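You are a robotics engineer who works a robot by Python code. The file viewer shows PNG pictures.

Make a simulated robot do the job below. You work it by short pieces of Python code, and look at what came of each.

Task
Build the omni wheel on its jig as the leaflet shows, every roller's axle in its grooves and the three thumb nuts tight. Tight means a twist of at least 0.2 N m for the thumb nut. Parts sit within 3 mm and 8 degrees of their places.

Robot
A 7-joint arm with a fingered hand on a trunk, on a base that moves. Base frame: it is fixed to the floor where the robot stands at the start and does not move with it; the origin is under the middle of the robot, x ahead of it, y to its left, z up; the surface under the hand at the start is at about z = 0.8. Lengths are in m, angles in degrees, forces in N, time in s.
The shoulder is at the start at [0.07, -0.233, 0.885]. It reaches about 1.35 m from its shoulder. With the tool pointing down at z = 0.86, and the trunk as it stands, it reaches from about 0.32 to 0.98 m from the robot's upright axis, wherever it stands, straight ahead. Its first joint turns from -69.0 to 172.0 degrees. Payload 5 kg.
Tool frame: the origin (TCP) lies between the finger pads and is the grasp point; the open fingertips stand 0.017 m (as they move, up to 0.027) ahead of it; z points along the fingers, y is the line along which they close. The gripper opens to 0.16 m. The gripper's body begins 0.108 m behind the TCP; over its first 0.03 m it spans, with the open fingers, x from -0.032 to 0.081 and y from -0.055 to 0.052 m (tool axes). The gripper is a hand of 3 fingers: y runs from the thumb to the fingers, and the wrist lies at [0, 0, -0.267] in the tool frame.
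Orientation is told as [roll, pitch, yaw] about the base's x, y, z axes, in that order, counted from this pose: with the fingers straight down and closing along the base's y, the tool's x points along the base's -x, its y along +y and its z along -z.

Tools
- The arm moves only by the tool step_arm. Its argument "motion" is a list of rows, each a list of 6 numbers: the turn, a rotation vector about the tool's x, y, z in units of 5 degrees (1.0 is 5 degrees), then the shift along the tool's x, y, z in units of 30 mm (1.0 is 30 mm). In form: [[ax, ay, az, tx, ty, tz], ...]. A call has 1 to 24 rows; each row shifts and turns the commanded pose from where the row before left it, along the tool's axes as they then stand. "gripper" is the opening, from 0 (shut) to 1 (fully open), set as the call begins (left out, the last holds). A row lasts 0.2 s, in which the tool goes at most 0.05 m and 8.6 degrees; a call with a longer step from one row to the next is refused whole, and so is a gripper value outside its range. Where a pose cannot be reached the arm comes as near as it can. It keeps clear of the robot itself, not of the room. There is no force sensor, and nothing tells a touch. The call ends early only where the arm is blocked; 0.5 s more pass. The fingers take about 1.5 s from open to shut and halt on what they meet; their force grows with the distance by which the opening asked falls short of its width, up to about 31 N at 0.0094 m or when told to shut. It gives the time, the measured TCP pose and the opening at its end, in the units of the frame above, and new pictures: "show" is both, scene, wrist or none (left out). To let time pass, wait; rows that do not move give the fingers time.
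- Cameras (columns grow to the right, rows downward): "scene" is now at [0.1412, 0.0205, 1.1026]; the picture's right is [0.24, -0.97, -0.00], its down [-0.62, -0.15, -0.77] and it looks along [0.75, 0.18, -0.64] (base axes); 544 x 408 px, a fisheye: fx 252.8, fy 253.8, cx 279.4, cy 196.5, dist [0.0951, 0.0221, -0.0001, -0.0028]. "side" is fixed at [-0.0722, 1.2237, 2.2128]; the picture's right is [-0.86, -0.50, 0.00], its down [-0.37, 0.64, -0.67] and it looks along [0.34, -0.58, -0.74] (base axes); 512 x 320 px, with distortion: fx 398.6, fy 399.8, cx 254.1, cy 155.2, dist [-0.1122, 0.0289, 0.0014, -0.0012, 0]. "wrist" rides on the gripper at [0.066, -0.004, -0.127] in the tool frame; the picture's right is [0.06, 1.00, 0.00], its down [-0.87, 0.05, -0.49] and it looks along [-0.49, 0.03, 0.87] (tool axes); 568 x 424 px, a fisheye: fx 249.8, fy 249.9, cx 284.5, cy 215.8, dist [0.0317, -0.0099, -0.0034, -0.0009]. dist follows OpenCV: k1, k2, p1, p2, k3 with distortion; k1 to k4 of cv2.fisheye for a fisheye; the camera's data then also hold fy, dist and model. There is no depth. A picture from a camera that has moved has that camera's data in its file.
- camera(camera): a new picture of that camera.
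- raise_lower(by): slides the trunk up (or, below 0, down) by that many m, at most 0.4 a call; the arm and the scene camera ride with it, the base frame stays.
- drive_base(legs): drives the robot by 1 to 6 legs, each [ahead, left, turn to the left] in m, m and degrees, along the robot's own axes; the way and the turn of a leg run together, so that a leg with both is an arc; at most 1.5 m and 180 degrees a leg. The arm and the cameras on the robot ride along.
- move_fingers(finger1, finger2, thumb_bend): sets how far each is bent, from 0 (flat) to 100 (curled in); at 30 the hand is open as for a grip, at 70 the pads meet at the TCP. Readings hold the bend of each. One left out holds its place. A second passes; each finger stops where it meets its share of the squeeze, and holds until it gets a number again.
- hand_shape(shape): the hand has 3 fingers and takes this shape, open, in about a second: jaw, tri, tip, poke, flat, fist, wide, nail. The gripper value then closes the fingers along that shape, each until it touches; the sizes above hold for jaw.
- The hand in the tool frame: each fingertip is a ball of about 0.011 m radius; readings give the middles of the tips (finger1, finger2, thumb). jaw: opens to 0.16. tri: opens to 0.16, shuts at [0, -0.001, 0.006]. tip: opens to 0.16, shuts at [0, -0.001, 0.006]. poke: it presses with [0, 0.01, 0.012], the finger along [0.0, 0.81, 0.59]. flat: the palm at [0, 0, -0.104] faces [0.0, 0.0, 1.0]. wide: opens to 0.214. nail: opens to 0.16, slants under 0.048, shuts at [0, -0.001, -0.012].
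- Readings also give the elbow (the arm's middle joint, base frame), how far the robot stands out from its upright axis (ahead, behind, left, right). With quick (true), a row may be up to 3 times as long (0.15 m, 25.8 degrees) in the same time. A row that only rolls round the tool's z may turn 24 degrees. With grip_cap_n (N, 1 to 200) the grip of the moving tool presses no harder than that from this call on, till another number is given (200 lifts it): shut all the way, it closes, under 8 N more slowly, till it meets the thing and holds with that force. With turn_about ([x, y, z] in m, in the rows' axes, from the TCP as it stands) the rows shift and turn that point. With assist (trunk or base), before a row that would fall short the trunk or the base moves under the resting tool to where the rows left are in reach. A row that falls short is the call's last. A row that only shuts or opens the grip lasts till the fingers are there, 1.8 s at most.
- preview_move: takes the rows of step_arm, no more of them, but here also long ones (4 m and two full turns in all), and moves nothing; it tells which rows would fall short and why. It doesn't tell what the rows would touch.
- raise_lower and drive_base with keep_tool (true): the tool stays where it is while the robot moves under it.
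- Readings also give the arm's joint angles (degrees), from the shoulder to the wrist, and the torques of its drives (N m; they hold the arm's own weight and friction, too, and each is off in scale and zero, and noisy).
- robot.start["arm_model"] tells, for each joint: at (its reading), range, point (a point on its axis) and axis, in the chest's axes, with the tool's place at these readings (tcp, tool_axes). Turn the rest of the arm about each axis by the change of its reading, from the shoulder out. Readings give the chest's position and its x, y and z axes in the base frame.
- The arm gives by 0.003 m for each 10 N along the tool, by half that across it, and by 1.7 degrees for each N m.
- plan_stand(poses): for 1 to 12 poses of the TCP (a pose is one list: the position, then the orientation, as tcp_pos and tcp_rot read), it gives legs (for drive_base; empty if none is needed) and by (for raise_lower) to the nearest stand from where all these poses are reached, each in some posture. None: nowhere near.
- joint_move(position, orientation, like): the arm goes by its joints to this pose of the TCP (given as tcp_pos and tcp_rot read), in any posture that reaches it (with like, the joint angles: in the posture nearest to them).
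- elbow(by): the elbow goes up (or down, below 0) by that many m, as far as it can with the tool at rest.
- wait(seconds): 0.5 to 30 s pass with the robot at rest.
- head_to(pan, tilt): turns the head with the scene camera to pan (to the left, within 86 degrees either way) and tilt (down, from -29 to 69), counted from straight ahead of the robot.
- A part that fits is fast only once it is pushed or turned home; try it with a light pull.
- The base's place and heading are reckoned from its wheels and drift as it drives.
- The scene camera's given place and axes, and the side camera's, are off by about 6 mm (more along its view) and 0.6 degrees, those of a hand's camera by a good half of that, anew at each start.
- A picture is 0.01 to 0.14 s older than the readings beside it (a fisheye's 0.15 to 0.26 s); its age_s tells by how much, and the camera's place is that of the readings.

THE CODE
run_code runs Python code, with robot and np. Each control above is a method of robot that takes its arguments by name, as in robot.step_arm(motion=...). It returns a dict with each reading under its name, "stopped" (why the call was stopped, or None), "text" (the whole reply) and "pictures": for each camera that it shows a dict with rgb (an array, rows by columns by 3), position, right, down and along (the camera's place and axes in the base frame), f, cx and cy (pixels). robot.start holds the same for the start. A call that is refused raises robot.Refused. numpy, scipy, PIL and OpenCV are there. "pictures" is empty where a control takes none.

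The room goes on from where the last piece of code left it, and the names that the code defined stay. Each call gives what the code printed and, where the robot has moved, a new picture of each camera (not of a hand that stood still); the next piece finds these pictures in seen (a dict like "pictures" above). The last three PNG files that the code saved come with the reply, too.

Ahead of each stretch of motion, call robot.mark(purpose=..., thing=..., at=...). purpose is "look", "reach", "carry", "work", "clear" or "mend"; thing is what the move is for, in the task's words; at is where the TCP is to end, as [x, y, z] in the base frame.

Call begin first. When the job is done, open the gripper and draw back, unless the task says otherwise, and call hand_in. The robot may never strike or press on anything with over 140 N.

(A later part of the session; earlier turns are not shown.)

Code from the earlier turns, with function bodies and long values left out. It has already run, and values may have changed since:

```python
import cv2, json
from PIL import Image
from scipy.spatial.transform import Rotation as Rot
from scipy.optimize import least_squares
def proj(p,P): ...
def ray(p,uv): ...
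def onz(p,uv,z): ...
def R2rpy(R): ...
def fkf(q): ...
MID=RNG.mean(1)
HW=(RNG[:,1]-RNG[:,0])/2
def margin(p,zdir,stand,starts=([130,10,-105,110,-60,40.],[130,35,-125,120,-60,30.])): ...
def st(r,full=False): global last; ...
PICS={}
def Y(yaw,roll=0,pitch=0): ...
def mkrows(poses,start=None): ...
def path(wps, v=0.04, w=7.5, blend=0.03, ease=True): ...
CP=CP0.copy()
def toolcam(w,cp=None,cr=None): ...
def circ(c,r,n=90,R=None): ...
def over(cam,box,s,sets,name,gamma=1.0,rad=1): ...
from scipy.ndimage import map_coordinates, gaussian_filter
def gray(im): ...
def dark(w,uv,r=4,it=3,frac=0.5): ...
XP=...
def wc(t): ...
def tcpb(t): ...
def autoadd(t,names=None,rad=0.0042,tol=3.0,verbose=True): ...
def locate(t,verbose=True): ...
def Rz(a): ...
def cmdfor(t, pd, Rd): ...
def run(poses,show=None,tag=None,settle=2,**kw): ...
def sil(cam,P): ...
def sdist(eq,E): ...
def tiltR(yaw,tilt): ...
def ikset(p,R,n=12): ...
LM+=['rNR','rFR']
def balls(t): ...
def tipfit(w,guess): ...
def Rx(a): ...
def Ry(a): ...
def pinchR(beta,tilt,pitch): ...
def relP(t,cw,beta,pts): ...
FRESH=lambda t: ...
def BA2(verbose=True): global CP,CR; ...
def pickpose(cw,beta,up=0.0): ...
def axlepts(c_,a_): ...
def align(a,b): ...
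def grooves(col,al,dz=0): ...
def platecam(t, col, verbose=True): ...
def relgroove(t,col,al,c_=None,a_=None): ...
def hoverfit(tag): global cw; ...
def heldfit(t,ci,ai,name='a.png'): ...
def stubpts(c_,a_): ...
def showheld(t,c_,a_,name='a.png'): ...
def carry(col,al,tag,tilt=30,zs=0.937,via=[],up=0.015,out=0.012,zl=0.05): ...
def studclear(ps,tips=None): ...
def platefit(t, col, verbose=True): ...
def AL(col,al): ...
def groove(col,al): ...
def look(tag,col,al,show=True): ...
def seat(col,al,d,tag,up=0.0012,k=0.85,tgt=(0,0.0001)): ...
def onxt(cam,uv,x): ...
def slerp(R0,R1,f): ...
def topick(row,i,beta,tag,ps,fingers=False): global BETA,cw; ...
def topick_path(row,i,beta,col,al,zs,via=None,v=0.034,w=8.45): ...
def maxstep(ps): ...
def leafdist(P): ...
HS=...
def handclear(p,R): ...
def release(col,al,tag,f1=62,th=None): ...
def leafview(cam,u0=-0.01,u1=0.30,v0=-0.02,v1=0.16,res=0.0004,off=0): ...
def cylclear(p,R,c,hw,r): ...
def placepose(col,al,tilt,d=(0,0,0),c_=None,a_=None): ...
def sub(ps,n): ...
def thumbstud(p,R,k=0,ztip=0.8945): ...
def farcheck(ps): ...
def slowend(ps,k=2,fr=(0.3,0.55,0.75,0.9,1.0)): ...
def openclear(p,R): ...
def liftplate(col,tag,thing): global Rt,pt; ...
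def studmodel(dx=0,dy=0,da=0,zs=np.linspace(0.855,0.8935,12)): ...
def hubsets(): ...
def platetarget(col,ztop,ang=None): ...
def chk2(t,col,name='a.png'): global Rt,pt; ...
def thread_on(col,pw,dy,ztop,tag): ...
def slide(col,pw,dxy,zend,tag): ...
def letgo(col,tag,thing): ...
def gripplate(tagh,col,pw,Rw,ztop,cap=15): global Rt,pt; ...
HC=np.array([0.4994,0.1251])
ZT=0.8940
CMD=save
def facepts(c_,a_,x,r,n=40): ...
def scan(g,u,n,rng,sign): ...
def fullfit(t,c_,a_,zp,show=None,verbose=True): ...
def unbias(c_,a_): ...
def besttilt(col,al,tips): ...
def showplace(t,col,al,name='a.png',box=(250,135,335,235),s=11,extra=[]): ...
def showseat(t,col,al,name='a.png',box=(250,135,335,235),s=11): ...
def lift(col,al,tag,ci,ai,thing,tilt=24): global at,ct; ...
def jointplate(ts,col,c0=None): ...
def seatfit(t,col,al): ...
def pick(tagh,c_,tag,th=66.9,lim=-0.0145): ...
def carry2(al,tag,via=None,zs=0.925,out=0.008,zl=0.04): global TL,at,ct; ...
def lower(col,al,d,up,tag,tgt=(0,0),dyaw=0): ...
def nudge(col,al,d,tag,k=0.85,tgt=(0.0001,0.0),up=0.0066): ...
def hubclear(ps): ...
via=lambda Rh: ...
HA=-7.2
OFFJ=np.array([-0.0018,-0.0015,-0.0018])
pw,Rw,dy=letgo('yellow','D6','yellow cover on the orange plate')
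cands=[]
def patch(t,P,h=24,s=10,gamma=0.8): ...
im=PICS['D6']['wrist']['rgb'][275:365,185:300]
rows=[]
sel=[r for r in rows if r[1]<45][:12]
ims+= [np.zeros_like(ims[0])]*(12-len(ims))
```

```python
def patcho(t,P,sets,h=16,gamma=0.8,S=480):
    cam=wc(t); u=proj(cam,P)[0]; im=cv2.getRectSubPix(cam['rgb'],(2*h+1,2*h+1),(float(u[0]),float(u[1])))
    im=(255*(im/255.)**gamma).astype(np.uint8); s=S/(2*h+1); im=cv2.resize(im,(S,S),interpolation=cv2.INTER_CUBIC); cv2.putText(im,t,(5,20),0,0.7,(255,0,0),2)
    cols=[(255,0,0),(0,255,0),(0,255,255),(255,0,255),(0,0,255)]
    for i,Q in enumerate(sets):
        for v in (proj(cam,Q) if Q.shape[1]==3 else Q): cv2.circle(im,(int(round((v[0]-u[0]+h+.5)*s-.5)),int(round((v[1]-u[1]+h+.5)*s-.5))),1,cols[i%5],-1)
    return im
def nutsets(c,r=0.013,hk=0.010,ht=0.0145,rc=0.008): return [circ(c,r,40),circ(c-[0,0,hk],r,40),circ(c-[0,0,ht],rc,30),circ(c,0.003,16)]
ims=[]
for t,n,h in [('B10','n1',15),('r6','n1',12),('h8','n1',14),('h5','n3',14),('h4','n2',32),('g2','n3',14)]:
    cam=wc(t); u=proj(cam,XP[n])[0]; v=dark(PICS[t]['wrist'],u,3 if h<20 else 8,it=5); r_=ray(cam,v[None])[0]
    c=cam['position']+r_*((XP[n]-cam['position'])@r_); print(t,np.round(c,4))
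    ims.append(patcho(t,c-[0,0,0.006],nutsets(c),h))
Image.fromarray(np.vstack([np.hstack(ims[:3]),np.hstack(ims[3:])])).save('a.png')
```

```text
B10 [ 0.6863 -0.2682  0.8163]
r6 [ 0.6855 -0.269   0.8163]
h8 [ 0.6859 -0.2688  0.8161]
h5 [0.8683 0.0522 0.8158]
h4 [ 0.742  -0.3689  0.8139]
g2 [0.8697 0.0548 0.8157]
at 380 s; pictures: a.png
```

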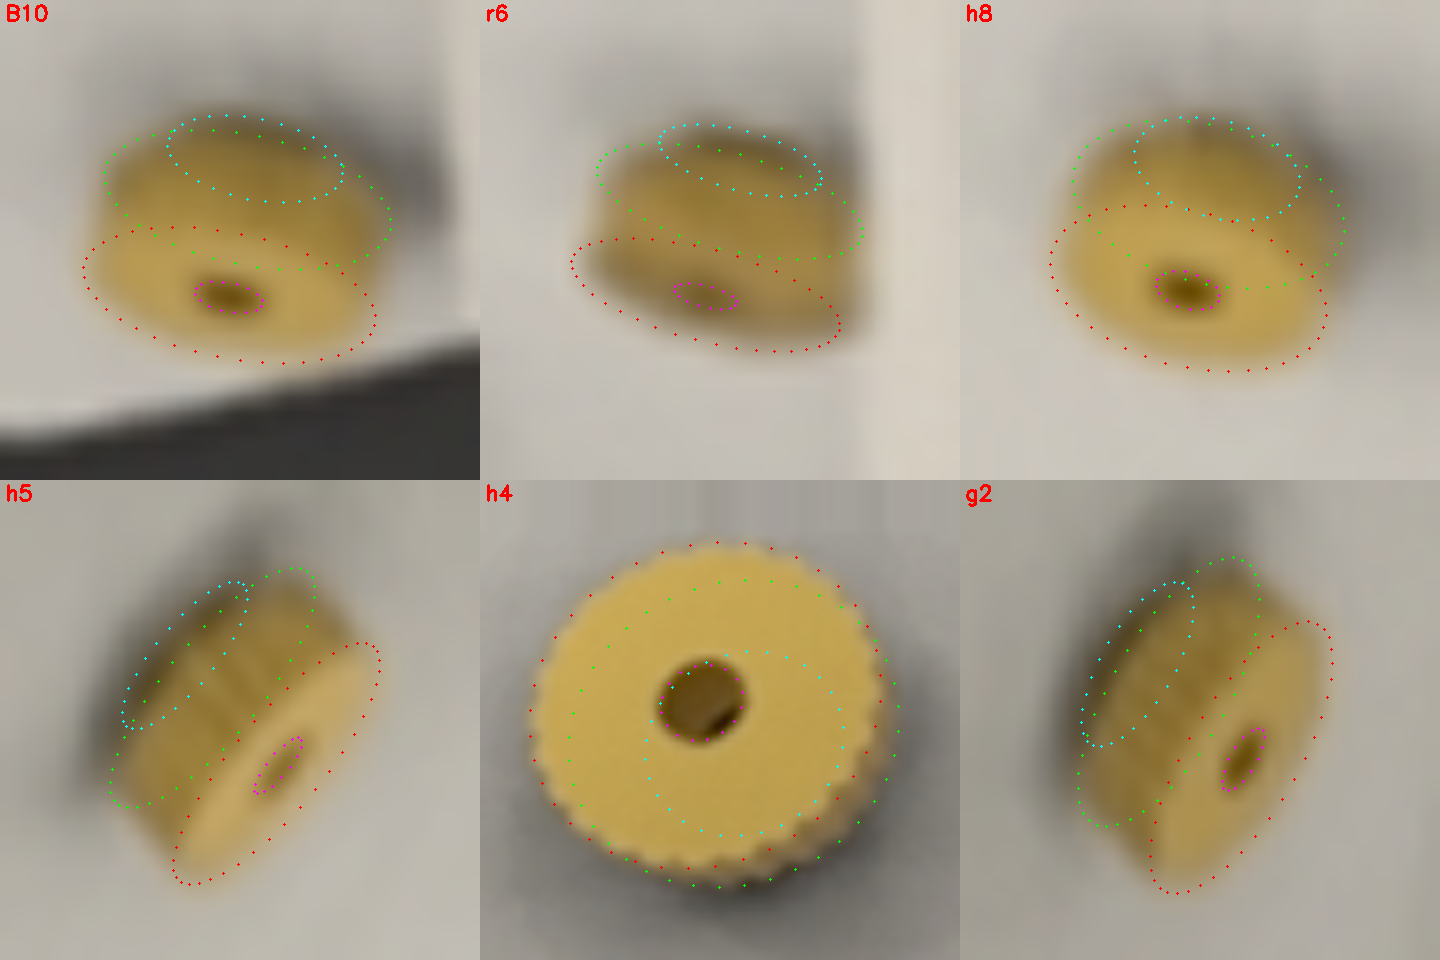

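```python
NUT={'n1':np.array([0.686,-0.2686,0.8155]),'n2':np.array([0.742,-0.368,0.815]),'n3':np.array([0.8687,0.0535,0.8158])}
ch=np.array(last['chest position']); ca=np.array(last['chest axes'])
def armclear(q,ch_=None):
    ch_=ch if ch_ is None else ch_
    a_,b_,pts,_=fkf(q); W=pts@ca+ch_; el=W[3]; wr=W[5]
    P=np.array([el+(wr-el)*f for f in np.linspace(0,1,25)]); rad=np.linspace(0.065,0.05,25)
    return (leafdist(P)-rad).min(),el,wr
a_,b_,pts,_=fkf(np.array(last['joint angles'])); print(np.round(pts@ca+ch,3),a_@ca+ch)
for n,P in NUT.items():
    for z in (0.8185,0.90):
        qs=ikset(np.r_[P[:2],z],Y(0))
        print(n,z,[(int(q[4]),int((HW-abs(q-MID))[:6].min()),int(armclear(q)[0]*1e3),int(q[6])) for q in qs])
for dz in (0.544,0.45,0.35):
    print(dz,[round(margin(np.r_[P[:2],0.8185],np.array([0,0,-1.]),(-0.0946,0.2353,0,dz))[0],1) for P in list(NUT.values())+[np.r_[HC,0]]])
```

```text
[[-0.028  0.091  1.427]
 [-0.028  0.003  1.427]
 [ 0.12  -0.075  1.447]
 [ 0.482 -0.23   1.473]
 [ 0.511  0.129  1.246]
 [ 0.497  0.129  1.153]
 [ 0.497  0.128  1.098]] [0.4972 0.1264 0.8859]
n1 0.8185 [(-82, 2, 22, 19), (-76, 8, 22, 22), (-70, 14, 22, 25), (-64, 20, 22, 28), (-58, 25, 22, 32), (-52, 14, 22, 36), (-46, 5, 22, 39)]
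n1 0.9 [(-82, 2, 73, 25), (-76, 8, 73, 28), (-70, 14, 73, 30), (-64, 20, 73, 33), (-58, 15, 73, 36), (-52, 6, 73, 39)]
n2 0.8185 [(-82, 2, 110, 2), (-76, 8, 110, 6), (-70, 14, 110, 11), (-64, 20, 110, 15), (-58, 24, 110, 20), (-52, 14, 110, 24), (-46, 5, 110, 29)]
n2 0.9 [(-82, 2, 138, 9), (-76, 8, 138, 13), (-70, 14, 138, 16), (-64, 20, 138, 20), (-58, 14, 138, 24), (-52, 5, 138, 28)]
n3 0.8185 [(-82, 2, 9, 22), (-76, 8, 19, 28), (-70, 14, 27, 34), (-64, 20, 32, 40), (-58, 21, 36, 45), (-52, 13, 39, 50), (-46, 6, 41, 55), (-40, 0, 42, 60)]
n3 0.9 [(-82, 2, 86, 31), (-76, 8, 91, 36), (-70, 14, 94, 40), (-64, 20, 97, 45), (-58, 17, 98, 49), (-52, 10, 98, 54), (-46, 4, 99, 58)]
0.544 [np.float64(25.9), np.float64(25.7), np.float64(24.3), np.float64(24.6)]
0.45 [np.float64(21.8), np.float64(21.5), np.float64(22.3), np.float64(23.4)]
0.35 [np.float64(17.5), np.float64(17.0), np.float64(20.2), np.float64(19.9)]
at 380 s; pictures: none, as the robot has not moved
```

```python
print(LM, list(XP.keys()))
cam=wc('h7'); print('neighbour leaflet foot',np.round(onz(cam,np.array([[125,192],[155,18]]),0.803),3),'own foot',np.round(onz(cam,np.array([[392,160],[465,5],[453,183]]),0.803),3))
HN=np.array([[0.015,0.022,0.008,0.0105],[-0.015,0.022,0.008,0.0105],[0,-0.028,0.005,0.012],[0.015,0.040,-0.011,0.0135],[-0.015,0.040,-0.011,0.0135],[0.015,0.058,-0.047,0.015],[-0.015,0.058,-0.047,0.015],[0,-0.039,-0.018,0.015],[0,-0.061,-0.051,0.018],[0,-0.05,-0.085,0.018]]+HS[4:11].tolist())
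def wallclear(P): return (0.925+(P[:,1]+0.3)*0.1-P[:,0])
def nclear(p,R):
    P=HN[:,:3]@R.T+p; return int(1e3*(leafdist(P)-HN[:,3]).min()),int(1e3*(wallclear(P)-HN[:,3]).min())
for n,P in NUT.items():
    print(n,[(y_,)+nclear(np.r_[P[:2],0.8195],Y(y_)) for y_ in range(-90,241,30)])
```

```text
['jFL', 'jFR', 'jNL', 'jNR', 'rFL', 'rNL', 'rNR', 'rFR'] ['jFL', 'jFR', 'jNL', 'n1', 'n2', 'n3', 'foot', 'jNR', 'rNL', 'rFL', 'rNR', 'rFR']
neighbour leaflet foot [[ 0.869 -0.489  0.803]
 [ 0.682 -0.471  0.803]] own foot [[ 0.767 -0.217  0.803]
 [ 0.576 -0.188  0.803]
 [ 0.767 -0.131  0.803]]
n1 [(-90, -18, 167), (-60, -15, 171), (-30, -8, 187), (0, 12, 187), (30, 12, 187), (60, 13, 168), (90, 13, 163), (120, 13, 164), (150, 13, 143), (180, 13, 140), (210, 13, 154), (240, 13, 167)]
n2 [(-90, 80, 101), (-60, 80, 105), (-30, 93, 121), (0, 105, 121), (30, 105, 121), (60, 105, 102), (90, 105, 97), (120, 105, 98), (150, 105, 77), (180, 105, 74), (210, 105, 88), (240, 104, 101)]
n3 [(-90, 56, 17), (-60, 56, 20), (-30, 56, 36), (0, 55, 36), (30, 56, 36), (60, 56, 17), (90, 56, 12), (120, 56, 13), (150, 56, -7), (180, 56, -9), (210, 56, 4), (240, 56, 17)]
at 380 s; pictures: none, as the robot has not moved
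```

```python
PY=(pw.copy(),Rw.copy())
cam=wc('D6'); 
def studs(c=None,ha=None):
    c=HC if c is None else c; ha=HA if ha is None else ha
    return [np.r_[c+0.03*Rz(ha+120*k)[:2,0],ZT] for k in range(3)]
HN[:,3]=np.where(HN[:,2]<-0.19,0.045,HN[:,3])
def pclear(ps): return [nclear(p_,R_)[0] for p_,R_ in ps]
NR,NK,NH=0.0128,0.010,0.0148
def yness(rgb):
    f=rgb.astype(float); return ((f[...,0]+f[...,1])/2-f[...,2])/(f.sum(2)/3+25)
def nutpts(c,ax): 
    Rn=Rot.align_vectors([ax],[[0,0,1.]])[0].as_matrix(); return np.vstack([circ(c,NR,48,Rn),circ(c-ax*NK,NR,48,Rn)]),circ(c,0.0033,20,Rn)
def fitnut(cam,c,ax,zsd=0.001,name=None,hole_only=False,rngs=(5,2.5,1.5)):
    # c: middle of the top face; ax: unit axis pointing up out of the top face
    c=np.array(c,float); c0=c.copy(); ax=np.array(ax,float); yn=gaussian_filter(yness(cam['rgb']),0.6); gg=gaussian_filter(gray(cam['rgb']),0.5)
    fing=cv2.dilate(cv2.morphologyEx(((cam['rgb'].max(2)<95)&(np.ptp(cam['rgb'].astype(int),axis=2)<22)).astype(np.uint8),cv2.MORPH_OPEN,np.ones((7,7))),np.ones((5,5))).astype(float)
    for rng in rngs:
        P,Hh=nutpts(c,ax); v,eq=sil(cam,P); v2=np.roll(v,-1,0); u=(v+v2)/2; n=np.c_[(v2-v)[:,1],-(v2-v)[:,0]]; n/=np.linalg.norm(n,axis=1)[:,None]; n*=np.sign(((u-u.mean(0))*n).sum(1))[:,None]
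        E,s=scan(yn,u,n,rng,-1); ok=(s>0.05)&(map_coordinates(fing,[E[:,1],E[:,0]],order=0,mode='nearest')<0.5)&(not hole_only); E=E[ok]
        uh=proj(cam,Hh); tn=np.roll(uh,-1,0)-np.roll(uh,1,0); nh=np.c_[tn[:,1],-tn[:,0]]; nh/=np.linalg.norm(nh,axis=1)[:,None]; nh*=np.sign(((uh-uh.mean(0))*nh).sum(1))[:,None]
        Eh,sh=scan(gg,uh,nh,min(rng,3),1); okh=sh>4
        def res(x):
            cc=c+(x[:3]-1); P,Hh=nutpts(cc,ax)
            return np.r_[sdist(sil(cam,P)[1],E) if len(E) else [],(((proj(cam,Hh)-Eh)*nh).sum(1)+(x[3]-1)*1000)[okh]*1.5,(cc-c0)@ax/zsd*0.3,(x[3]-1)*300]
        s=least_squares(res,np.ones(4),x_scale=1e-3,loss='cauchy',f_scale=0.5,diff_step=1e-6); c=c+s.x[:3]-1
    print('nut',np.round(c,4),'n',len(E),okh.sum(),'med',round(np.median(np.abs(s.fun)),2),'hole dr px',round((s.x[3]-1)*1000,2))
    if name:
        u=proj(cam,c)[0]; P,Hh=nutpts(c,ax); x0,y0=int(u[0])-45,int(u[1])-50
        over(cam,(max(x0,0),max(y0,0),x0+90,y0+90),11,[P[:48],P[48:],Hh,E if len(E) else np.zeros((1,2)),Eh],name,0.8,rad=2)
    return c
UP=np.array([0,0,1.])
_=fitnut(wc('h4'),XP['n2']+[0,-0.0015,0],UP,0.005,'a.png')
Rh=Y(120); ph=np.r_[NUT['n1'][:2],0.850]-np.array([-0.002,-0.002,-0.002])
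top=np.r_[CMD[0][:2]+[0,-0.01],0.93]
ps=[(CMD[0]+[0,0,0.006],CMD[1])]+path([(top,CMD[1]),(np.array([0.54,-0.20,0.925]),slerp(CMD[1],Rh,0.65)),(np.array([0.645,-0.30,0.90]),Rh),(np.r_[ph[:2]+[0,-0.004],0.87],Rh),(ph,Rh)],v=0.038,w=8.3,blend=0.04)
print(len(ps),maxstep(ps),pclear(ps)); print([np.round(p_,3).tolist() for p_,R_ in ps])
print(robot.preview_move(motion=mkrows(sub(ps,min(24,len(ps)))))['text'][:300])
```

```text
nut [ 0.7418 -0.3693  0.8128] n 43 20 med 0.14 hole dr px 0.02
18 [ 8.2 37.6] [121, 126, 134, 124, 113, 100, 88, 76, 65, 56, 44, 28, 18, 26, 43, 47, 24, 18]
[[0.501, 0.128, 0.891], [0.501, 0.124, 0.904], [0.502, 0.106, 0.928], [0.506, 0.07, 0.929], [0.511, 0.033, 0.929], [0.516, -0.005, 0.928], [0.52, -0.042, 0.927], [0.525, -0.079, 0.927], [0.53, -0.117, 0.926], [0.534, -0.154, 0.926], [0.542, -0.189, 0.924], [0.56, -0.218, 0.92], [0.584, -0.242, 0.914], [0.61, -0.266, 0.908], [0.635, -0.288, 0.902], [0.661, -0.289, 0.889], [0.686, -0.271, 0.869], [0.688, -0.267, 0.852]]
every row is in reach
fingertips at the last pose, as now bent (base frame): [[0.618, -0.327, 0.845], [0.603, -0.301, 0.845], [0.768, -0.222, 0.847]]
at 380 s; pictures: scene, wrist, side, a.png
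```

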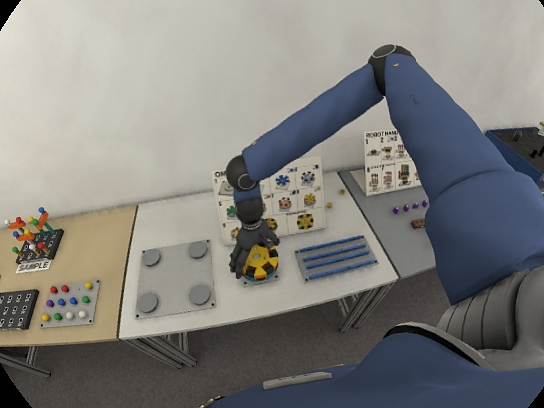

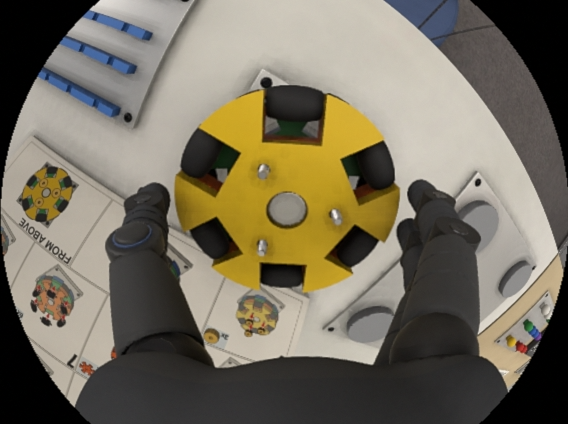

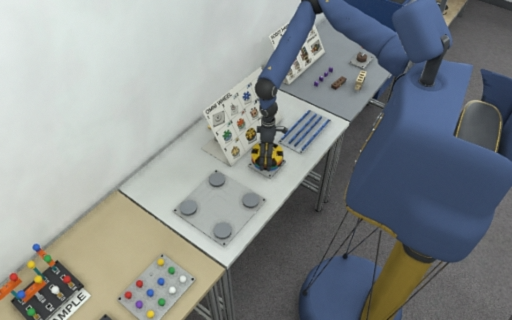

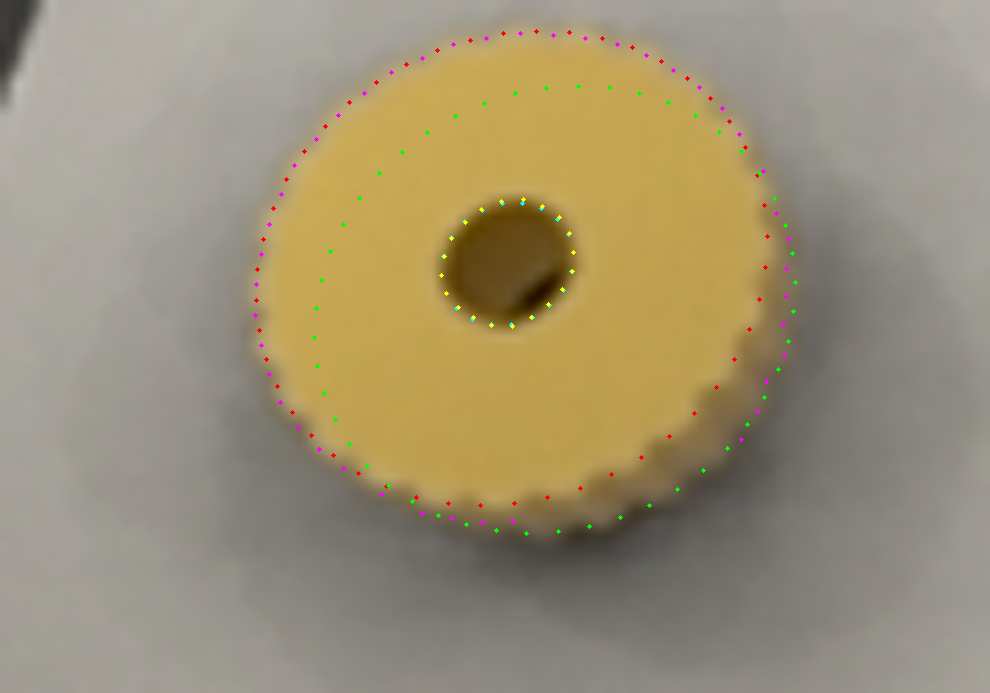

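```python
ps=[(CMD[0]+[0,0,0.006],CMD[1])]+path([(np.r_[CMD[0][:2]+[0,-0.005],0.932],CMD[1]),(np.array([0.525,-0.22,0.925]),slerp(CMD[1],Rh,0.7)),(np.array([0.63,-0.315,0.90]),Rh),(np.r_[ph[:2]+[0,-0.012],0.868],Rh),(ph,Rh)],v=0.038,w=8.3,blend=0.035)
print(len(ps),maxstep(ps),pclear(ps),[round(p_[2],3) for p_,R_ in ps[:5]])
assert min(pclear(ps))>=17 and ps[2][0][2]>0.922
robot.mark(purpose='clear',thing='yellow cover on the orange plate',at=[float(v) for v in ps[2][0]])
run(ps[:3])
robot.mark(purpose='reach',thing='first thumb nut',at=[0.686,-0.2686,0.8195])
run(ps[3:],gripper=0.24,tag='E1')
autoadd('E1'); locate('E1'); print(last['fingertips'],last['bend'])
cn=fitnut(wc('E1'),NUT['n1'],UP,0.003,'a.png')
```

```text
19 [ 7.6 37.1] [121, 126, 136, 128, 119, 108, 97, 87, 78, 70, 63, 55, 44, 38, 48, 58, 55, 30, 18] [np.float64(0.891), np.float64(0.904), np.float64(0.929), np.float64(0.931), np.float64(0.93)]
t 381.3 pos [0.5005, 0.1104, 0.9283] rot [-0.4, 0.0, 23.8] w 0.1599 stopped None q [102.3, 29.8, -125.3, 121.2, -60.1, -5.5, 62.8]
   err mm [-0.8 -1.8 -1.1] deg [-0.06 -0.33  0.24]
t 384.9 pos [0.6894, -0.2669, 0.8516] rot [0.3, 0.3, 120.1] w 0.039 stopped None q [91.9, 51.6, -120.6, 84.2, -61.3, 3.4, -87.1]
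   err mm [ 1.4 -0.3 -0.4] deg [-0.41  0.11  0.1 ]
E1 tcp est [ 0.6904 -0.2673  0.8518] minus cmd mm [ 2.4 -0.7 -0.2] deg [-0.33  0.06  0.17]
E1 [('rNR', array([-1.1, -0.2])), ('rFR', array([-1.4, -0.3]))]
E1 tcp [ 0.6896 -0.2681  0.8528] [  0.26   0.24 120.23] minus cmd [ 1.6 -1.5  0.8] px 0.04
[[0.0148, 0.0296, 0.0063], [-0.0156, 0.0306, 0.0075], [-0.0004, -0.0309, 0.0038]] [60.0, 60.0, 60.0]
nut [ 0.6856 -0.2672  0.8142] n 50 20 med 0.28 hole dr px -0.23
at 385 s; pictures: scene, wrist, side, a.png
```

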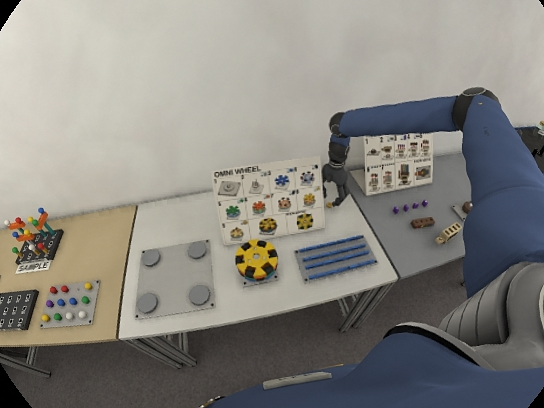

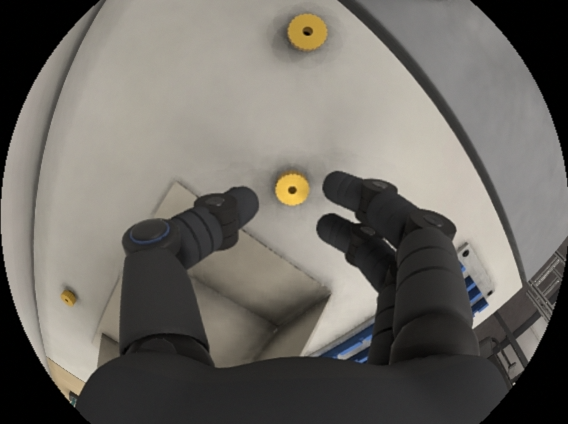

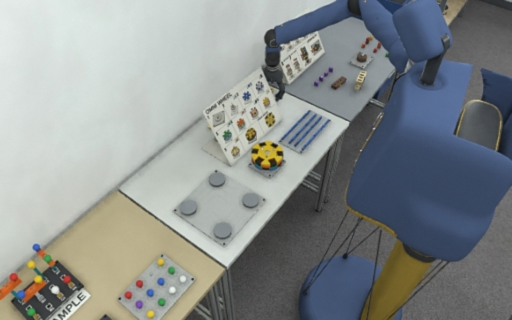

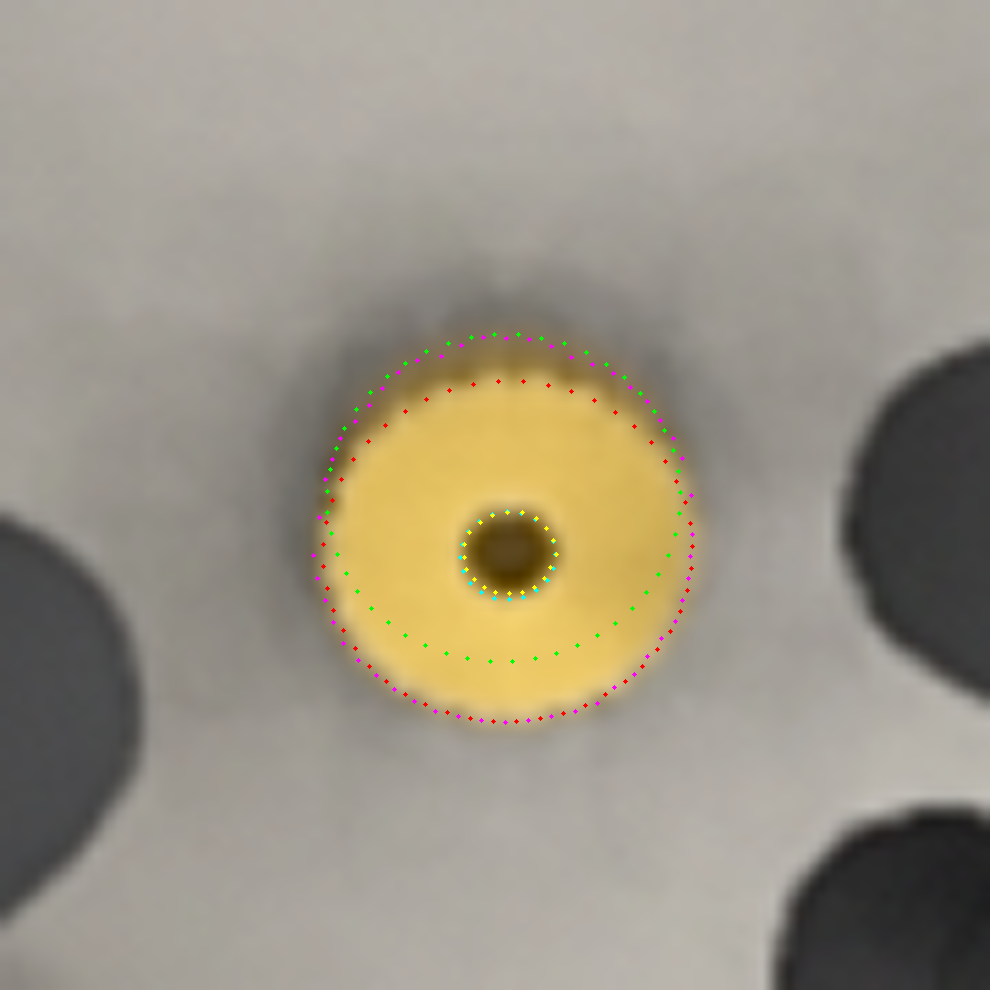

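```python
FO,TO=64.0,61.8   # open round a nut
FC,TC=70.8,67.5   # shut on a nut
def fing(f,t): 
    st(robot.move_fingers(finger1=f,finger2=f,thumb_bend=t)); print('   ',last['fingertips'],last['bend'])
fing(FO,TO)
pc,Rc=cmdfor('E1',np.r_[cn[:2],0.8198],Y(120)); print(np.round((pc-CMD[0])*1e3,1),R2rpy(Rc))
dl=pc-CMD[0]
run([(CMD[0]+dl*f,Rc) for f in ([0.7,0.7,0.2],[1,1,0.5],[1,1,0.8],[1,1,0.95],[1,1,1])],tag='E2')
autoadd('E2'); locate('E2'); c2=fitnut(wc('E2'),cn,UP,0.003,'a.png')
p_,R_=tcpb('E2'); print('in hand',np.round(R_.T@(c2-p_)*1e3,2))
```

```text
t 385.8 pos [0.6897, -0.2666, 0.8513] rot [0.2, 0.2, 120.1] w 0.0402 stopped None q [91.9, 51.6, -120.6, 84.2, -61.2, 3.4, -87.1]
    [[0.0154, 0.0238, 0.0054], [-0.0157, 0.0235, 0.0056], [0.0001, -0.0299, 0.0055]] [64.0, 64.0, 61.0]
[ -4.    0.9 -33. ] [ -0.2609  -0.2445 119.767 ]
t 387.4 pos [0.6845, -0.2666, 0.8181] rot [-0.2, -0.1, 120.2] w 0.0399 stopped None q [90.2, 51.2, -121.9, 83.4, -58.2, 3.4, -87.1]
   err mm [ 0.5 -0.9 -0.9] deg [-0.16 -0.02  0.43]
E2 tcp est [ 0.6849 -0.2663  0.819 ] minus cmd mm [ 0.9 -0.5  0. ] deg [-0.06 -0.02  0.42]
E2 [('rNR', array([-0.2,  0.2])), ('rFR', array([-0.7, -0. ]))]
E2 tcp [ 0.6843 -0.2667  0.8192] [ -0.28  -0.15 120.19] minus cmd [ 0.2 -1.   0.2] px 0.11
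nut [ 0.686  -0.2688  0.8173] n 25 20 med 0.34 hole dr px -0.29
in hand [ 2.71 -0.47  1.89]
at 387 s; pictures: scene, wrist, side, a.png
```

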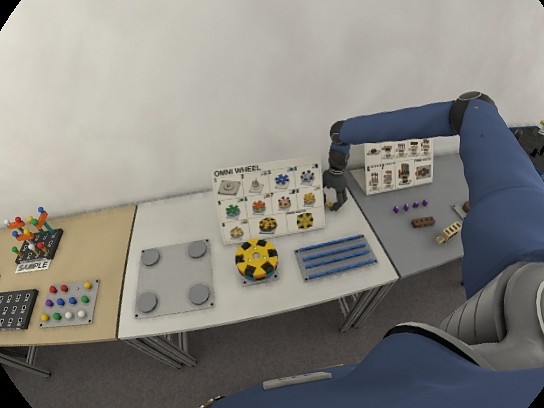

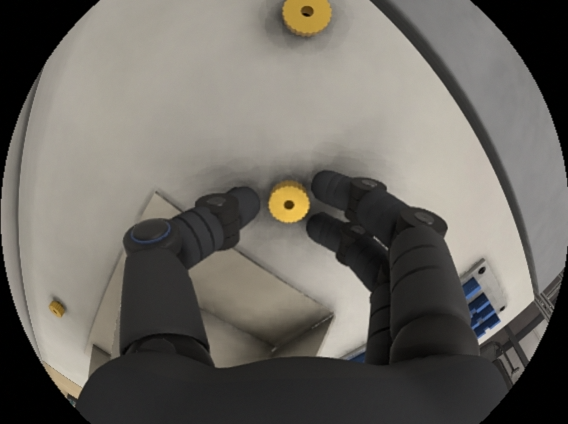

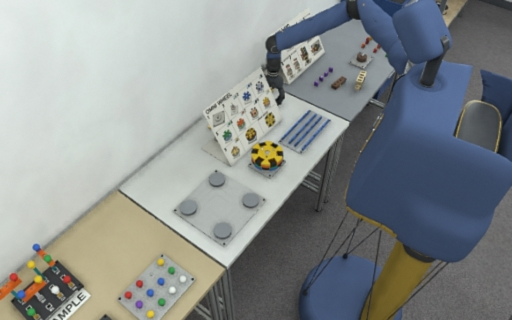

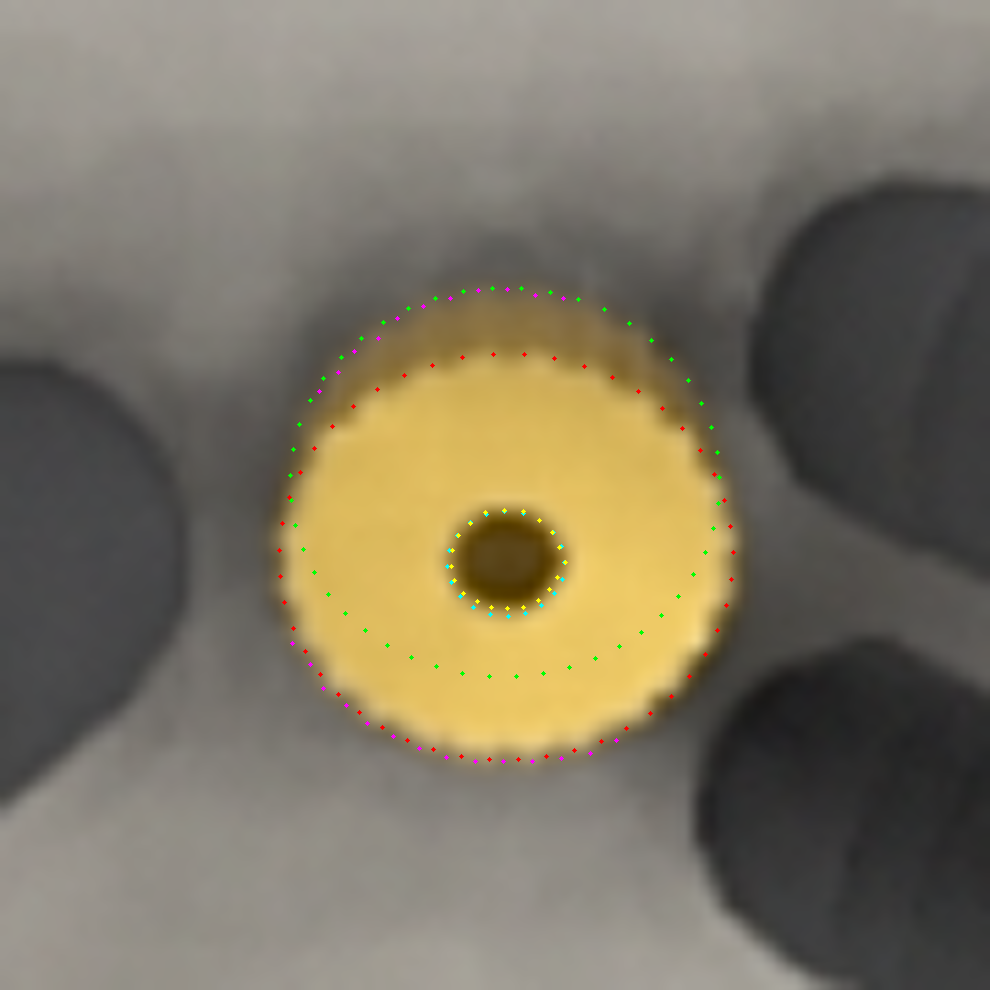

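```python
fing(FC,TC)
robot.mark(purpose='carry',thing='first thumb nut to its stud',at=[float(v) for v in studs()[0][:2]]+[0.912])
run([(CMD[0]+[0,0,z],CMD[1]) for z in (0.002,0.006,0.012,0.018)],tag='E3'); print(last['fingertips'],last['bend'])
camt=toolcam(PICS['E3']['wrist']); DN=np.array([0,0,-1.])
nt=fitnut(camt,[0,0,0.0045],DN,0.0006,'a.png')
```

```text
t 388.7 pos [0.6855, -0.2664, 0.8207] rot [-0.1, 0.0, 120.2] w 0.023 stopped None q [90.4, 51.0, -121.9, 83.3, -58.4, 3.3, -87.0]
    [[0.0147, 0.019, 0.01], [-0.0151, 0.0197, 0.0085], [0.0004, -0.0154, 0.005]] [65.0, 65.0, 68.0]
t 390.4 pos [0.6848, -0.2664, 0.836] rot [-0.2, -0.1, 120.2] w 0.0254 stopped None q [91.5, 51.8, -121.5, 84.5, -59.6, 3.4, -86.9]
   err mm [ 0.8 -0.7 -1. ] deg [-0.16 -0.02  0.43]
E3 tcp est [ 0.6845 -0.2664  0.8361] minus cmd mm [ 0.5 -0.6 -0.9] deg [-0.08  0.01  0.48]
[[0.0148, 0.0179, 0.0088], [-0.015, 0.017, 0.0082], [0.0, -0.0188, 0.0047]] [65.0, 66.0, 66.0]
nut [0.001  0.004  0.0046] n 16 20 med 0.17 hole dr px -0.17
at 390 s; pictures: scene, wrist, side, a.png
```

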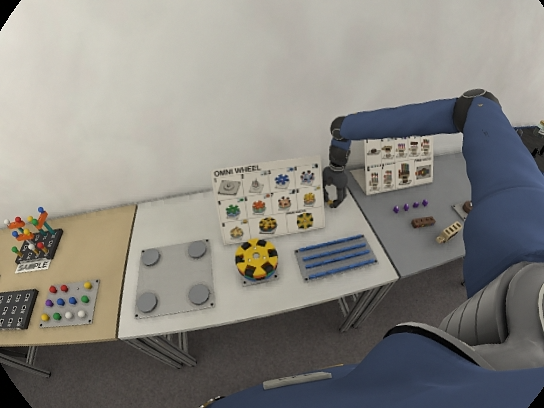

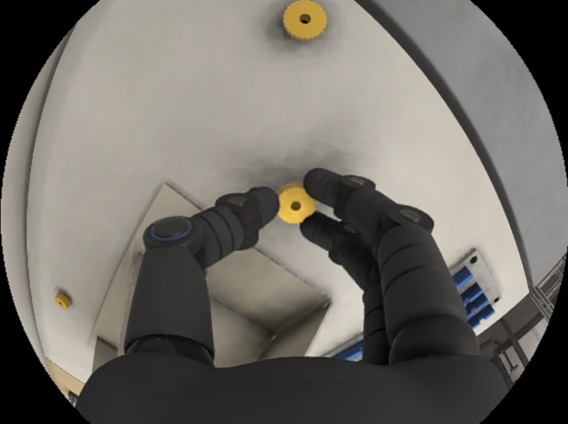

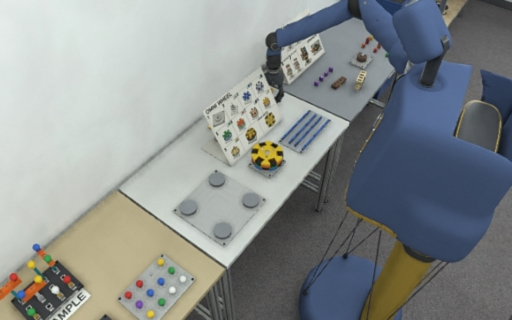

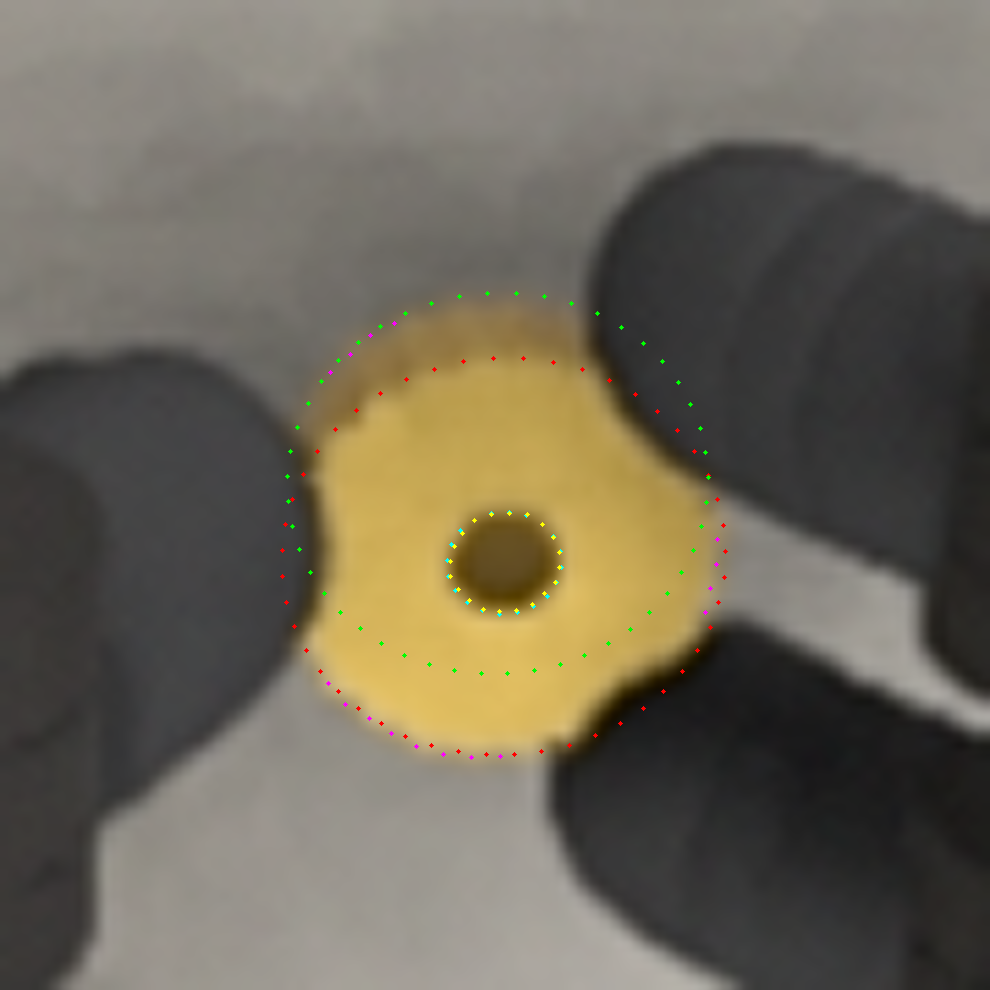

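```python
def fingmask(rgb,k=5): return cv2.dilate(cv2.morphologyEx(((rgb.max(2)<88)&(np.ptp(rgb.astype(int),axis=2)<16)).astype(np.uint8),cv2.MORPH_OPEN,np.ones((9,9))),np.ones((k,k))).astype(float)
def ringn(cam,P):
    u=proj(cam,P); tn=np.roll(u,-1,0)-np.roll(u,1,0); n=np.c_[tn[:,1],-tn[:,0]]; n/=np.linalg.norm(n,axis=1)[:,None]; n*=np.sign(((u-u.mean(0))*n).sum(1))[:,None]; return u,n
def fitnut5(cam,c,ax,zsd=0.0005,name=None,tsd=0.2,nk=None,fmask=True):
    nk=NK if nk is None else nk
    c=np.array(c,float); c0=c.copy(); ax=np.array(ax,float); a0=ax.copy(); f=cam['rgb'].astype(float)
    yb=gaussian_filter((f[...,0]+f[...,1])/2-f[...,2],0.5); gg=gaussian_filter(gray(cam['rgb']),0.5); fm=fingmask(cam['rgb'])*fmask
    free=lambda E:map_coordinates(fm,[E[:,1],E[:,0]],order=0,mode='nearest')<0.5
    def rings(c,ax):
        e1=np.cross(ax,[1,0,0.]); e1/=np.linalg.norm(e1); Rn=np.c_[e1,np.cross(ax,e1),ax]
        return circ(c,NR,72,Rn),circ(c-ax*nk,NR,72,Rn),circ(c,0.0033,24,Rn)
    for rng in (2.0,1.5,1.2):
        T,Bm,Hh=rings(c,ax); dn=proj(cam,c-ax*nk)[0]-proj(cam,c)[0]; dn/=np.linalg.norm(dn)
        ut,nt_=ringn(cam,T); ub,nb=ringn(cam,Bm); uh,nh=ringn(cam,Hh)
        Et,s1=scan(yb,ut,nt_,rng,-1); Eg,s4=scan(gg,ut,nt_,rng,-1); side=nt_@dn>0.45; Et[side]=Eg[side]; o1=np.where(side,s4>5,s1>8)&free(Et)
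        Eb,s2=scan(yb,ub,nb,rng,-1); o2=(nb@dn>0.45)&(s2>4)&free(Eb)
        Eh,s3=scan(gg,uh,nh,rng,1); o3=s3>5
        e1=np.cross(ax,[1,0,0.]); e1/=np.linalg.norm(e1); e2=np.cross(ax,e1)
        def un(x): x=x-1; a=ax+50*(x[3]*e1+x[4]*e2); return c+x[:3],a/np.linalg.norm(a)
        def res(x):
            cc,a=un(x); T,Bm,Hh=rings(cc,a)
            return np.r_[((proj(cam,T)-Et)*nt_).sum(1)[o1],((proj(cam,Bm)-Eb)*nb).sum(1)[o2],(((proj(cam,Hh)-Eh)*nh).sum(1)+(x[5]-1)*1000)[o3],(cc-c0)@a0/zsd*0.3,(a-a0)/tsd*0.3]
        s=least_squares(res,np.ones(6),x_scale=1e-3,loss='cauchy',f_scale=0.5,diff_step=1e-6); c,ax=un(s.x)
    print('nut5',np.round(c*1e3,2),'tilt deg',np.round(np.degrees(ax[:2]),1),'n',o1.sum(),o2.sum(),o3.sum(),'med',round(np.median(np.abs(s.fun)),2))
    if name:
        u=proj(cam,c)[0]; T,Bm,Hh=rings(c,ax); x0,y0=int(u[0])-35,int(u[1])-40
        over(cam,(x0,y0,x0+70,y0+70),14,[T,Bm,Hh,Et[o1],np.vstack([Eb[o2],Eh[o3]])],name,0.9,rad=2)
    return c,ax
_=fitnut5(toolcam(PICS['E2']['wrist']),[0.0015,-0.0004,0.0044],DN,0.003,'b.png')
_=fitnut5(toolcam(PICS['E1']['wrist']),tcpb('E1')[1].T@(cn-tcpb('E1')[0]),DN,0.003)
nt,na=fitnut5(camt,nt,DN,0.003,'a.png')
```

```text
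nut5 [ 0.88 -0.32  5.92] tilt deg [ 0.4 -1.2] n 50 20 24 med 0.14
nut5 [-3.9   3.06 41.76] tilt deg [4.  0.9] n 72 25 24 med 0.17
nut5 [-1.06  4.36  8.9 ] tilt deg [2.9 4.9] n 37 17 24 med 0.06
at 390 s; pictures: b.png, a.png
```

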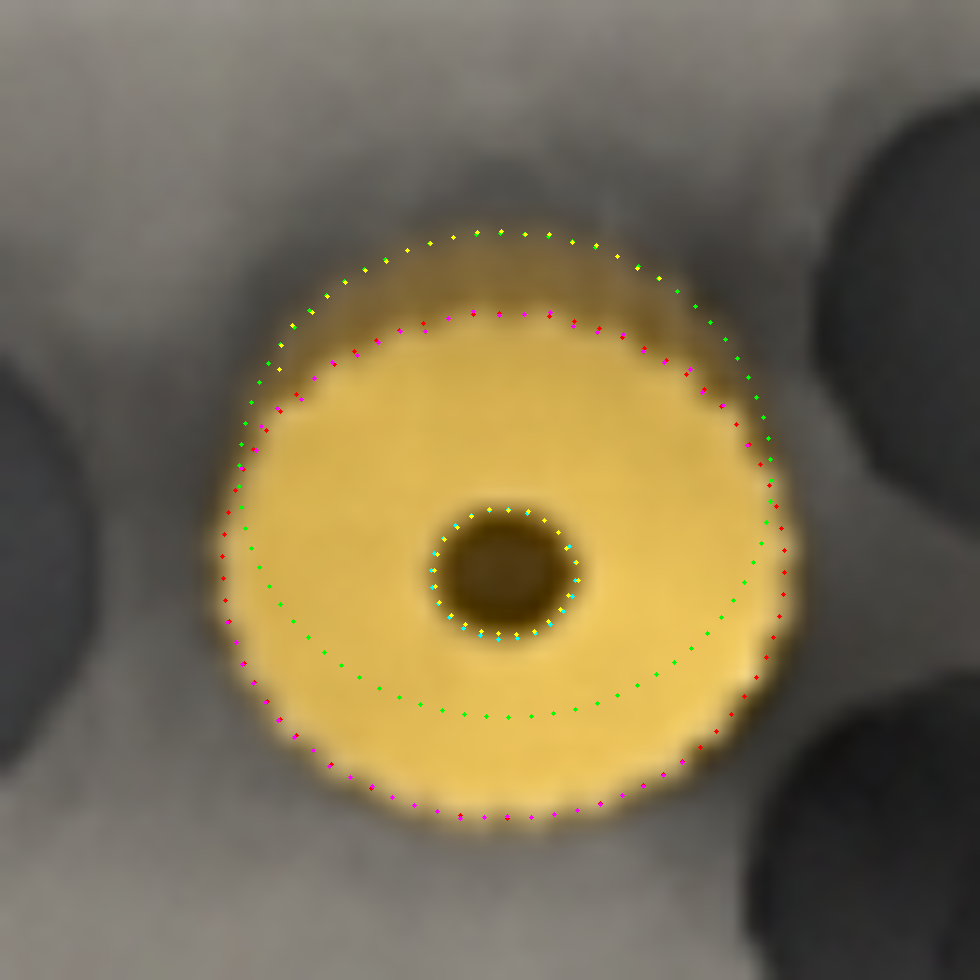

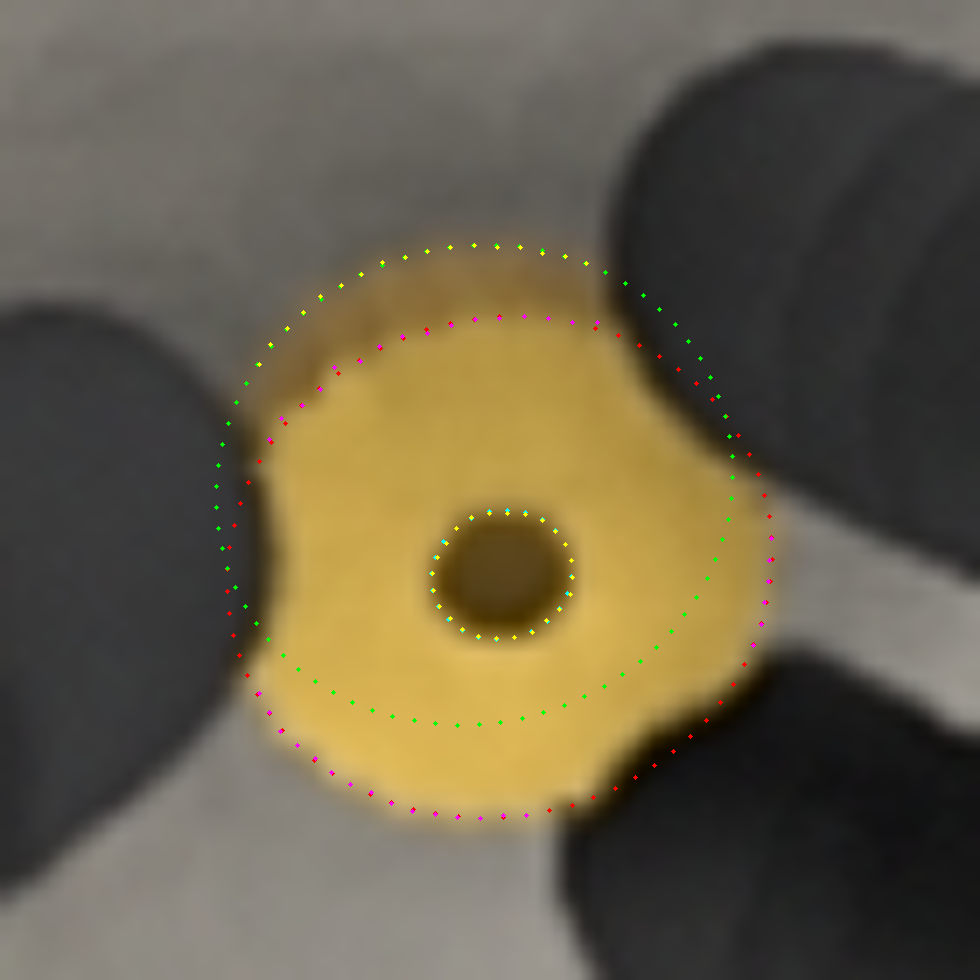

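```python
NH=0.0145
def unb(c,a):
    los=(c-CP)/(c-CP)[2]; c2=c-los*0.0019; a2=a+np.array([-0.015,0.006,0]); return c2,a2/np.linalg.norm(a2)
NT,NA=unb(nt,na); print(NT,NA)
def nutR(yaw,na_=None):
    na_=NA if na_ is None else na_; R=Y(yaw); return Rot.align_vectors([UP],[R@na_])[0].as_matrix()@R
def nutpose(s,gap,yaw):
    R=nutR(yaw); return s+[0,0,gap+NH]-R@NT,R
SK=studs()[0]
pj,Rj=nutpose(SK,0.004,240); pc=pj-OFFJ; print(pj,R2rpy(Rj))
ps=path([(np.r_[CMD[0][:2]+[0,-0.012],0.868],CMD[1]),(np.array([0.63,-0.315,0.905]),Y(125)),(np.array([0.52,-0.22,0.935]),Y(150)),(np.r_[pc[:2]-[0,0.01],0.945],Rj),(pc,Rj)],v=0.036,w=8.3,blend=0.03)
ps=ps[:-1]+[((ps[-2][0]+3*pc)/4,Rj),(pc,Rj)]
print(len(ps),maxstep(ps),pclear(ps)); print([np.round(p_,3).tolist() for p_,R_ in ps[-6:]])
tx=robot.preview_move(motion=mkrows(sub(ps,min(24,len(ps)))))['text']; print(tx[:200])
```

```text
[-0.0001  0.0042  0.007 ] [ 0.0354  0.091  -0.9952]
[0.5249 0.1236 0.9191] [   5.2228    2.0265 -119.9076]
21 [ 8.2 35.5] [26, 45, 55, 45, 29, 42, 68, 86, 92, 93, 94, 95, 96, 98, 98, 100, 102, 104, 103, 98, 96]
[[0.525, 0.031, 0.942], [0.526, 0.061, 0.943], [0.526, 0.092, 0.944], [0.527, 0.118, 0.937], [0.527, 0.123, 0.925], [0.527, 0.125, 0.921]]
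every row is in reach
fingertips at the last pose, as now bent (base frame): [[0.549, 0.127, 0.913], [0.534, 0.101, 0.913], [0.509, 0.132, 0.914]]
at 390 s; pictures: scene, wrist, side
```

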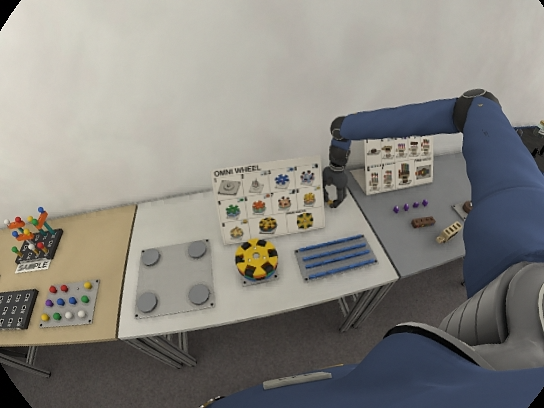

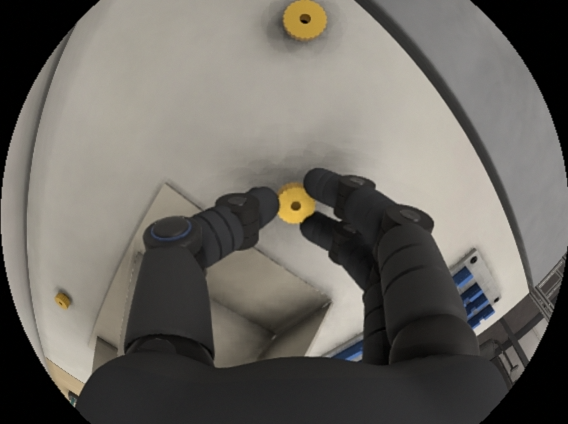

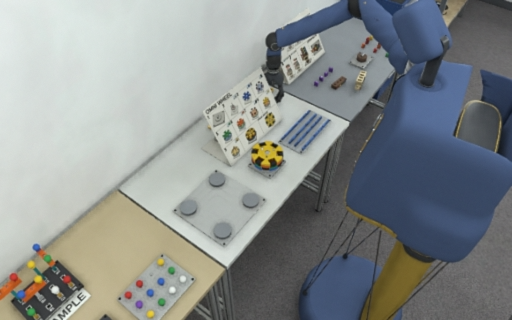

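```python
run(ps,tag='E4'); print(last['fingertips'],last['bend'])
over(wc('D6'),(245,155,355,265),10,hubsets(),'b.png',0.9,rad=2)
autoadd('E4'); locate('E4')
nt2,na2=fitnut5(toolcam(PICS['E4']['wrist']),nt,na,0.0005,'a.png')
```

```text
t 395.5 pos [0.5269, 0.1233, 0.9182] rot [5.4, 1.9, -119.6] w 0.024 stopped None q [98.8, 29.4, -121.8, 120.2, -63.1, -12.6, -153.3]
   err mm [ 0.2 -1.8 -2.7] deg [-0.2  -0.09  0.3 ]
E4 tcp est [0.5263 0.1231 0.9184] minus cmd mm [-0.5 -2.  -2.5] deg [-0.17 -0.1   0.32]
[[0.0148, 0.0165, 0.0078], [-0.015, 0.017, 0.0082], [-0.0001, -0.0191, 0.0051]] [66.0, 66.0, 67.0]
E4 [('rFL', array([-0.6, -0.2])), ('rNL', array([-0.7,  0.1]))]
E4 tcp [0.5268 0.1224 0.9182] [   5.44    1.94 -119.6 ] minus cmd [ 0.1 -2.8 -2.7] px 0.13
nut5 [-1.19  3.73  8.75] tilt deg [2.3 3.4] n 14 13 24 med 0.1
at 395 s; pictures: scene, wrist, side, b.png, a.png
```

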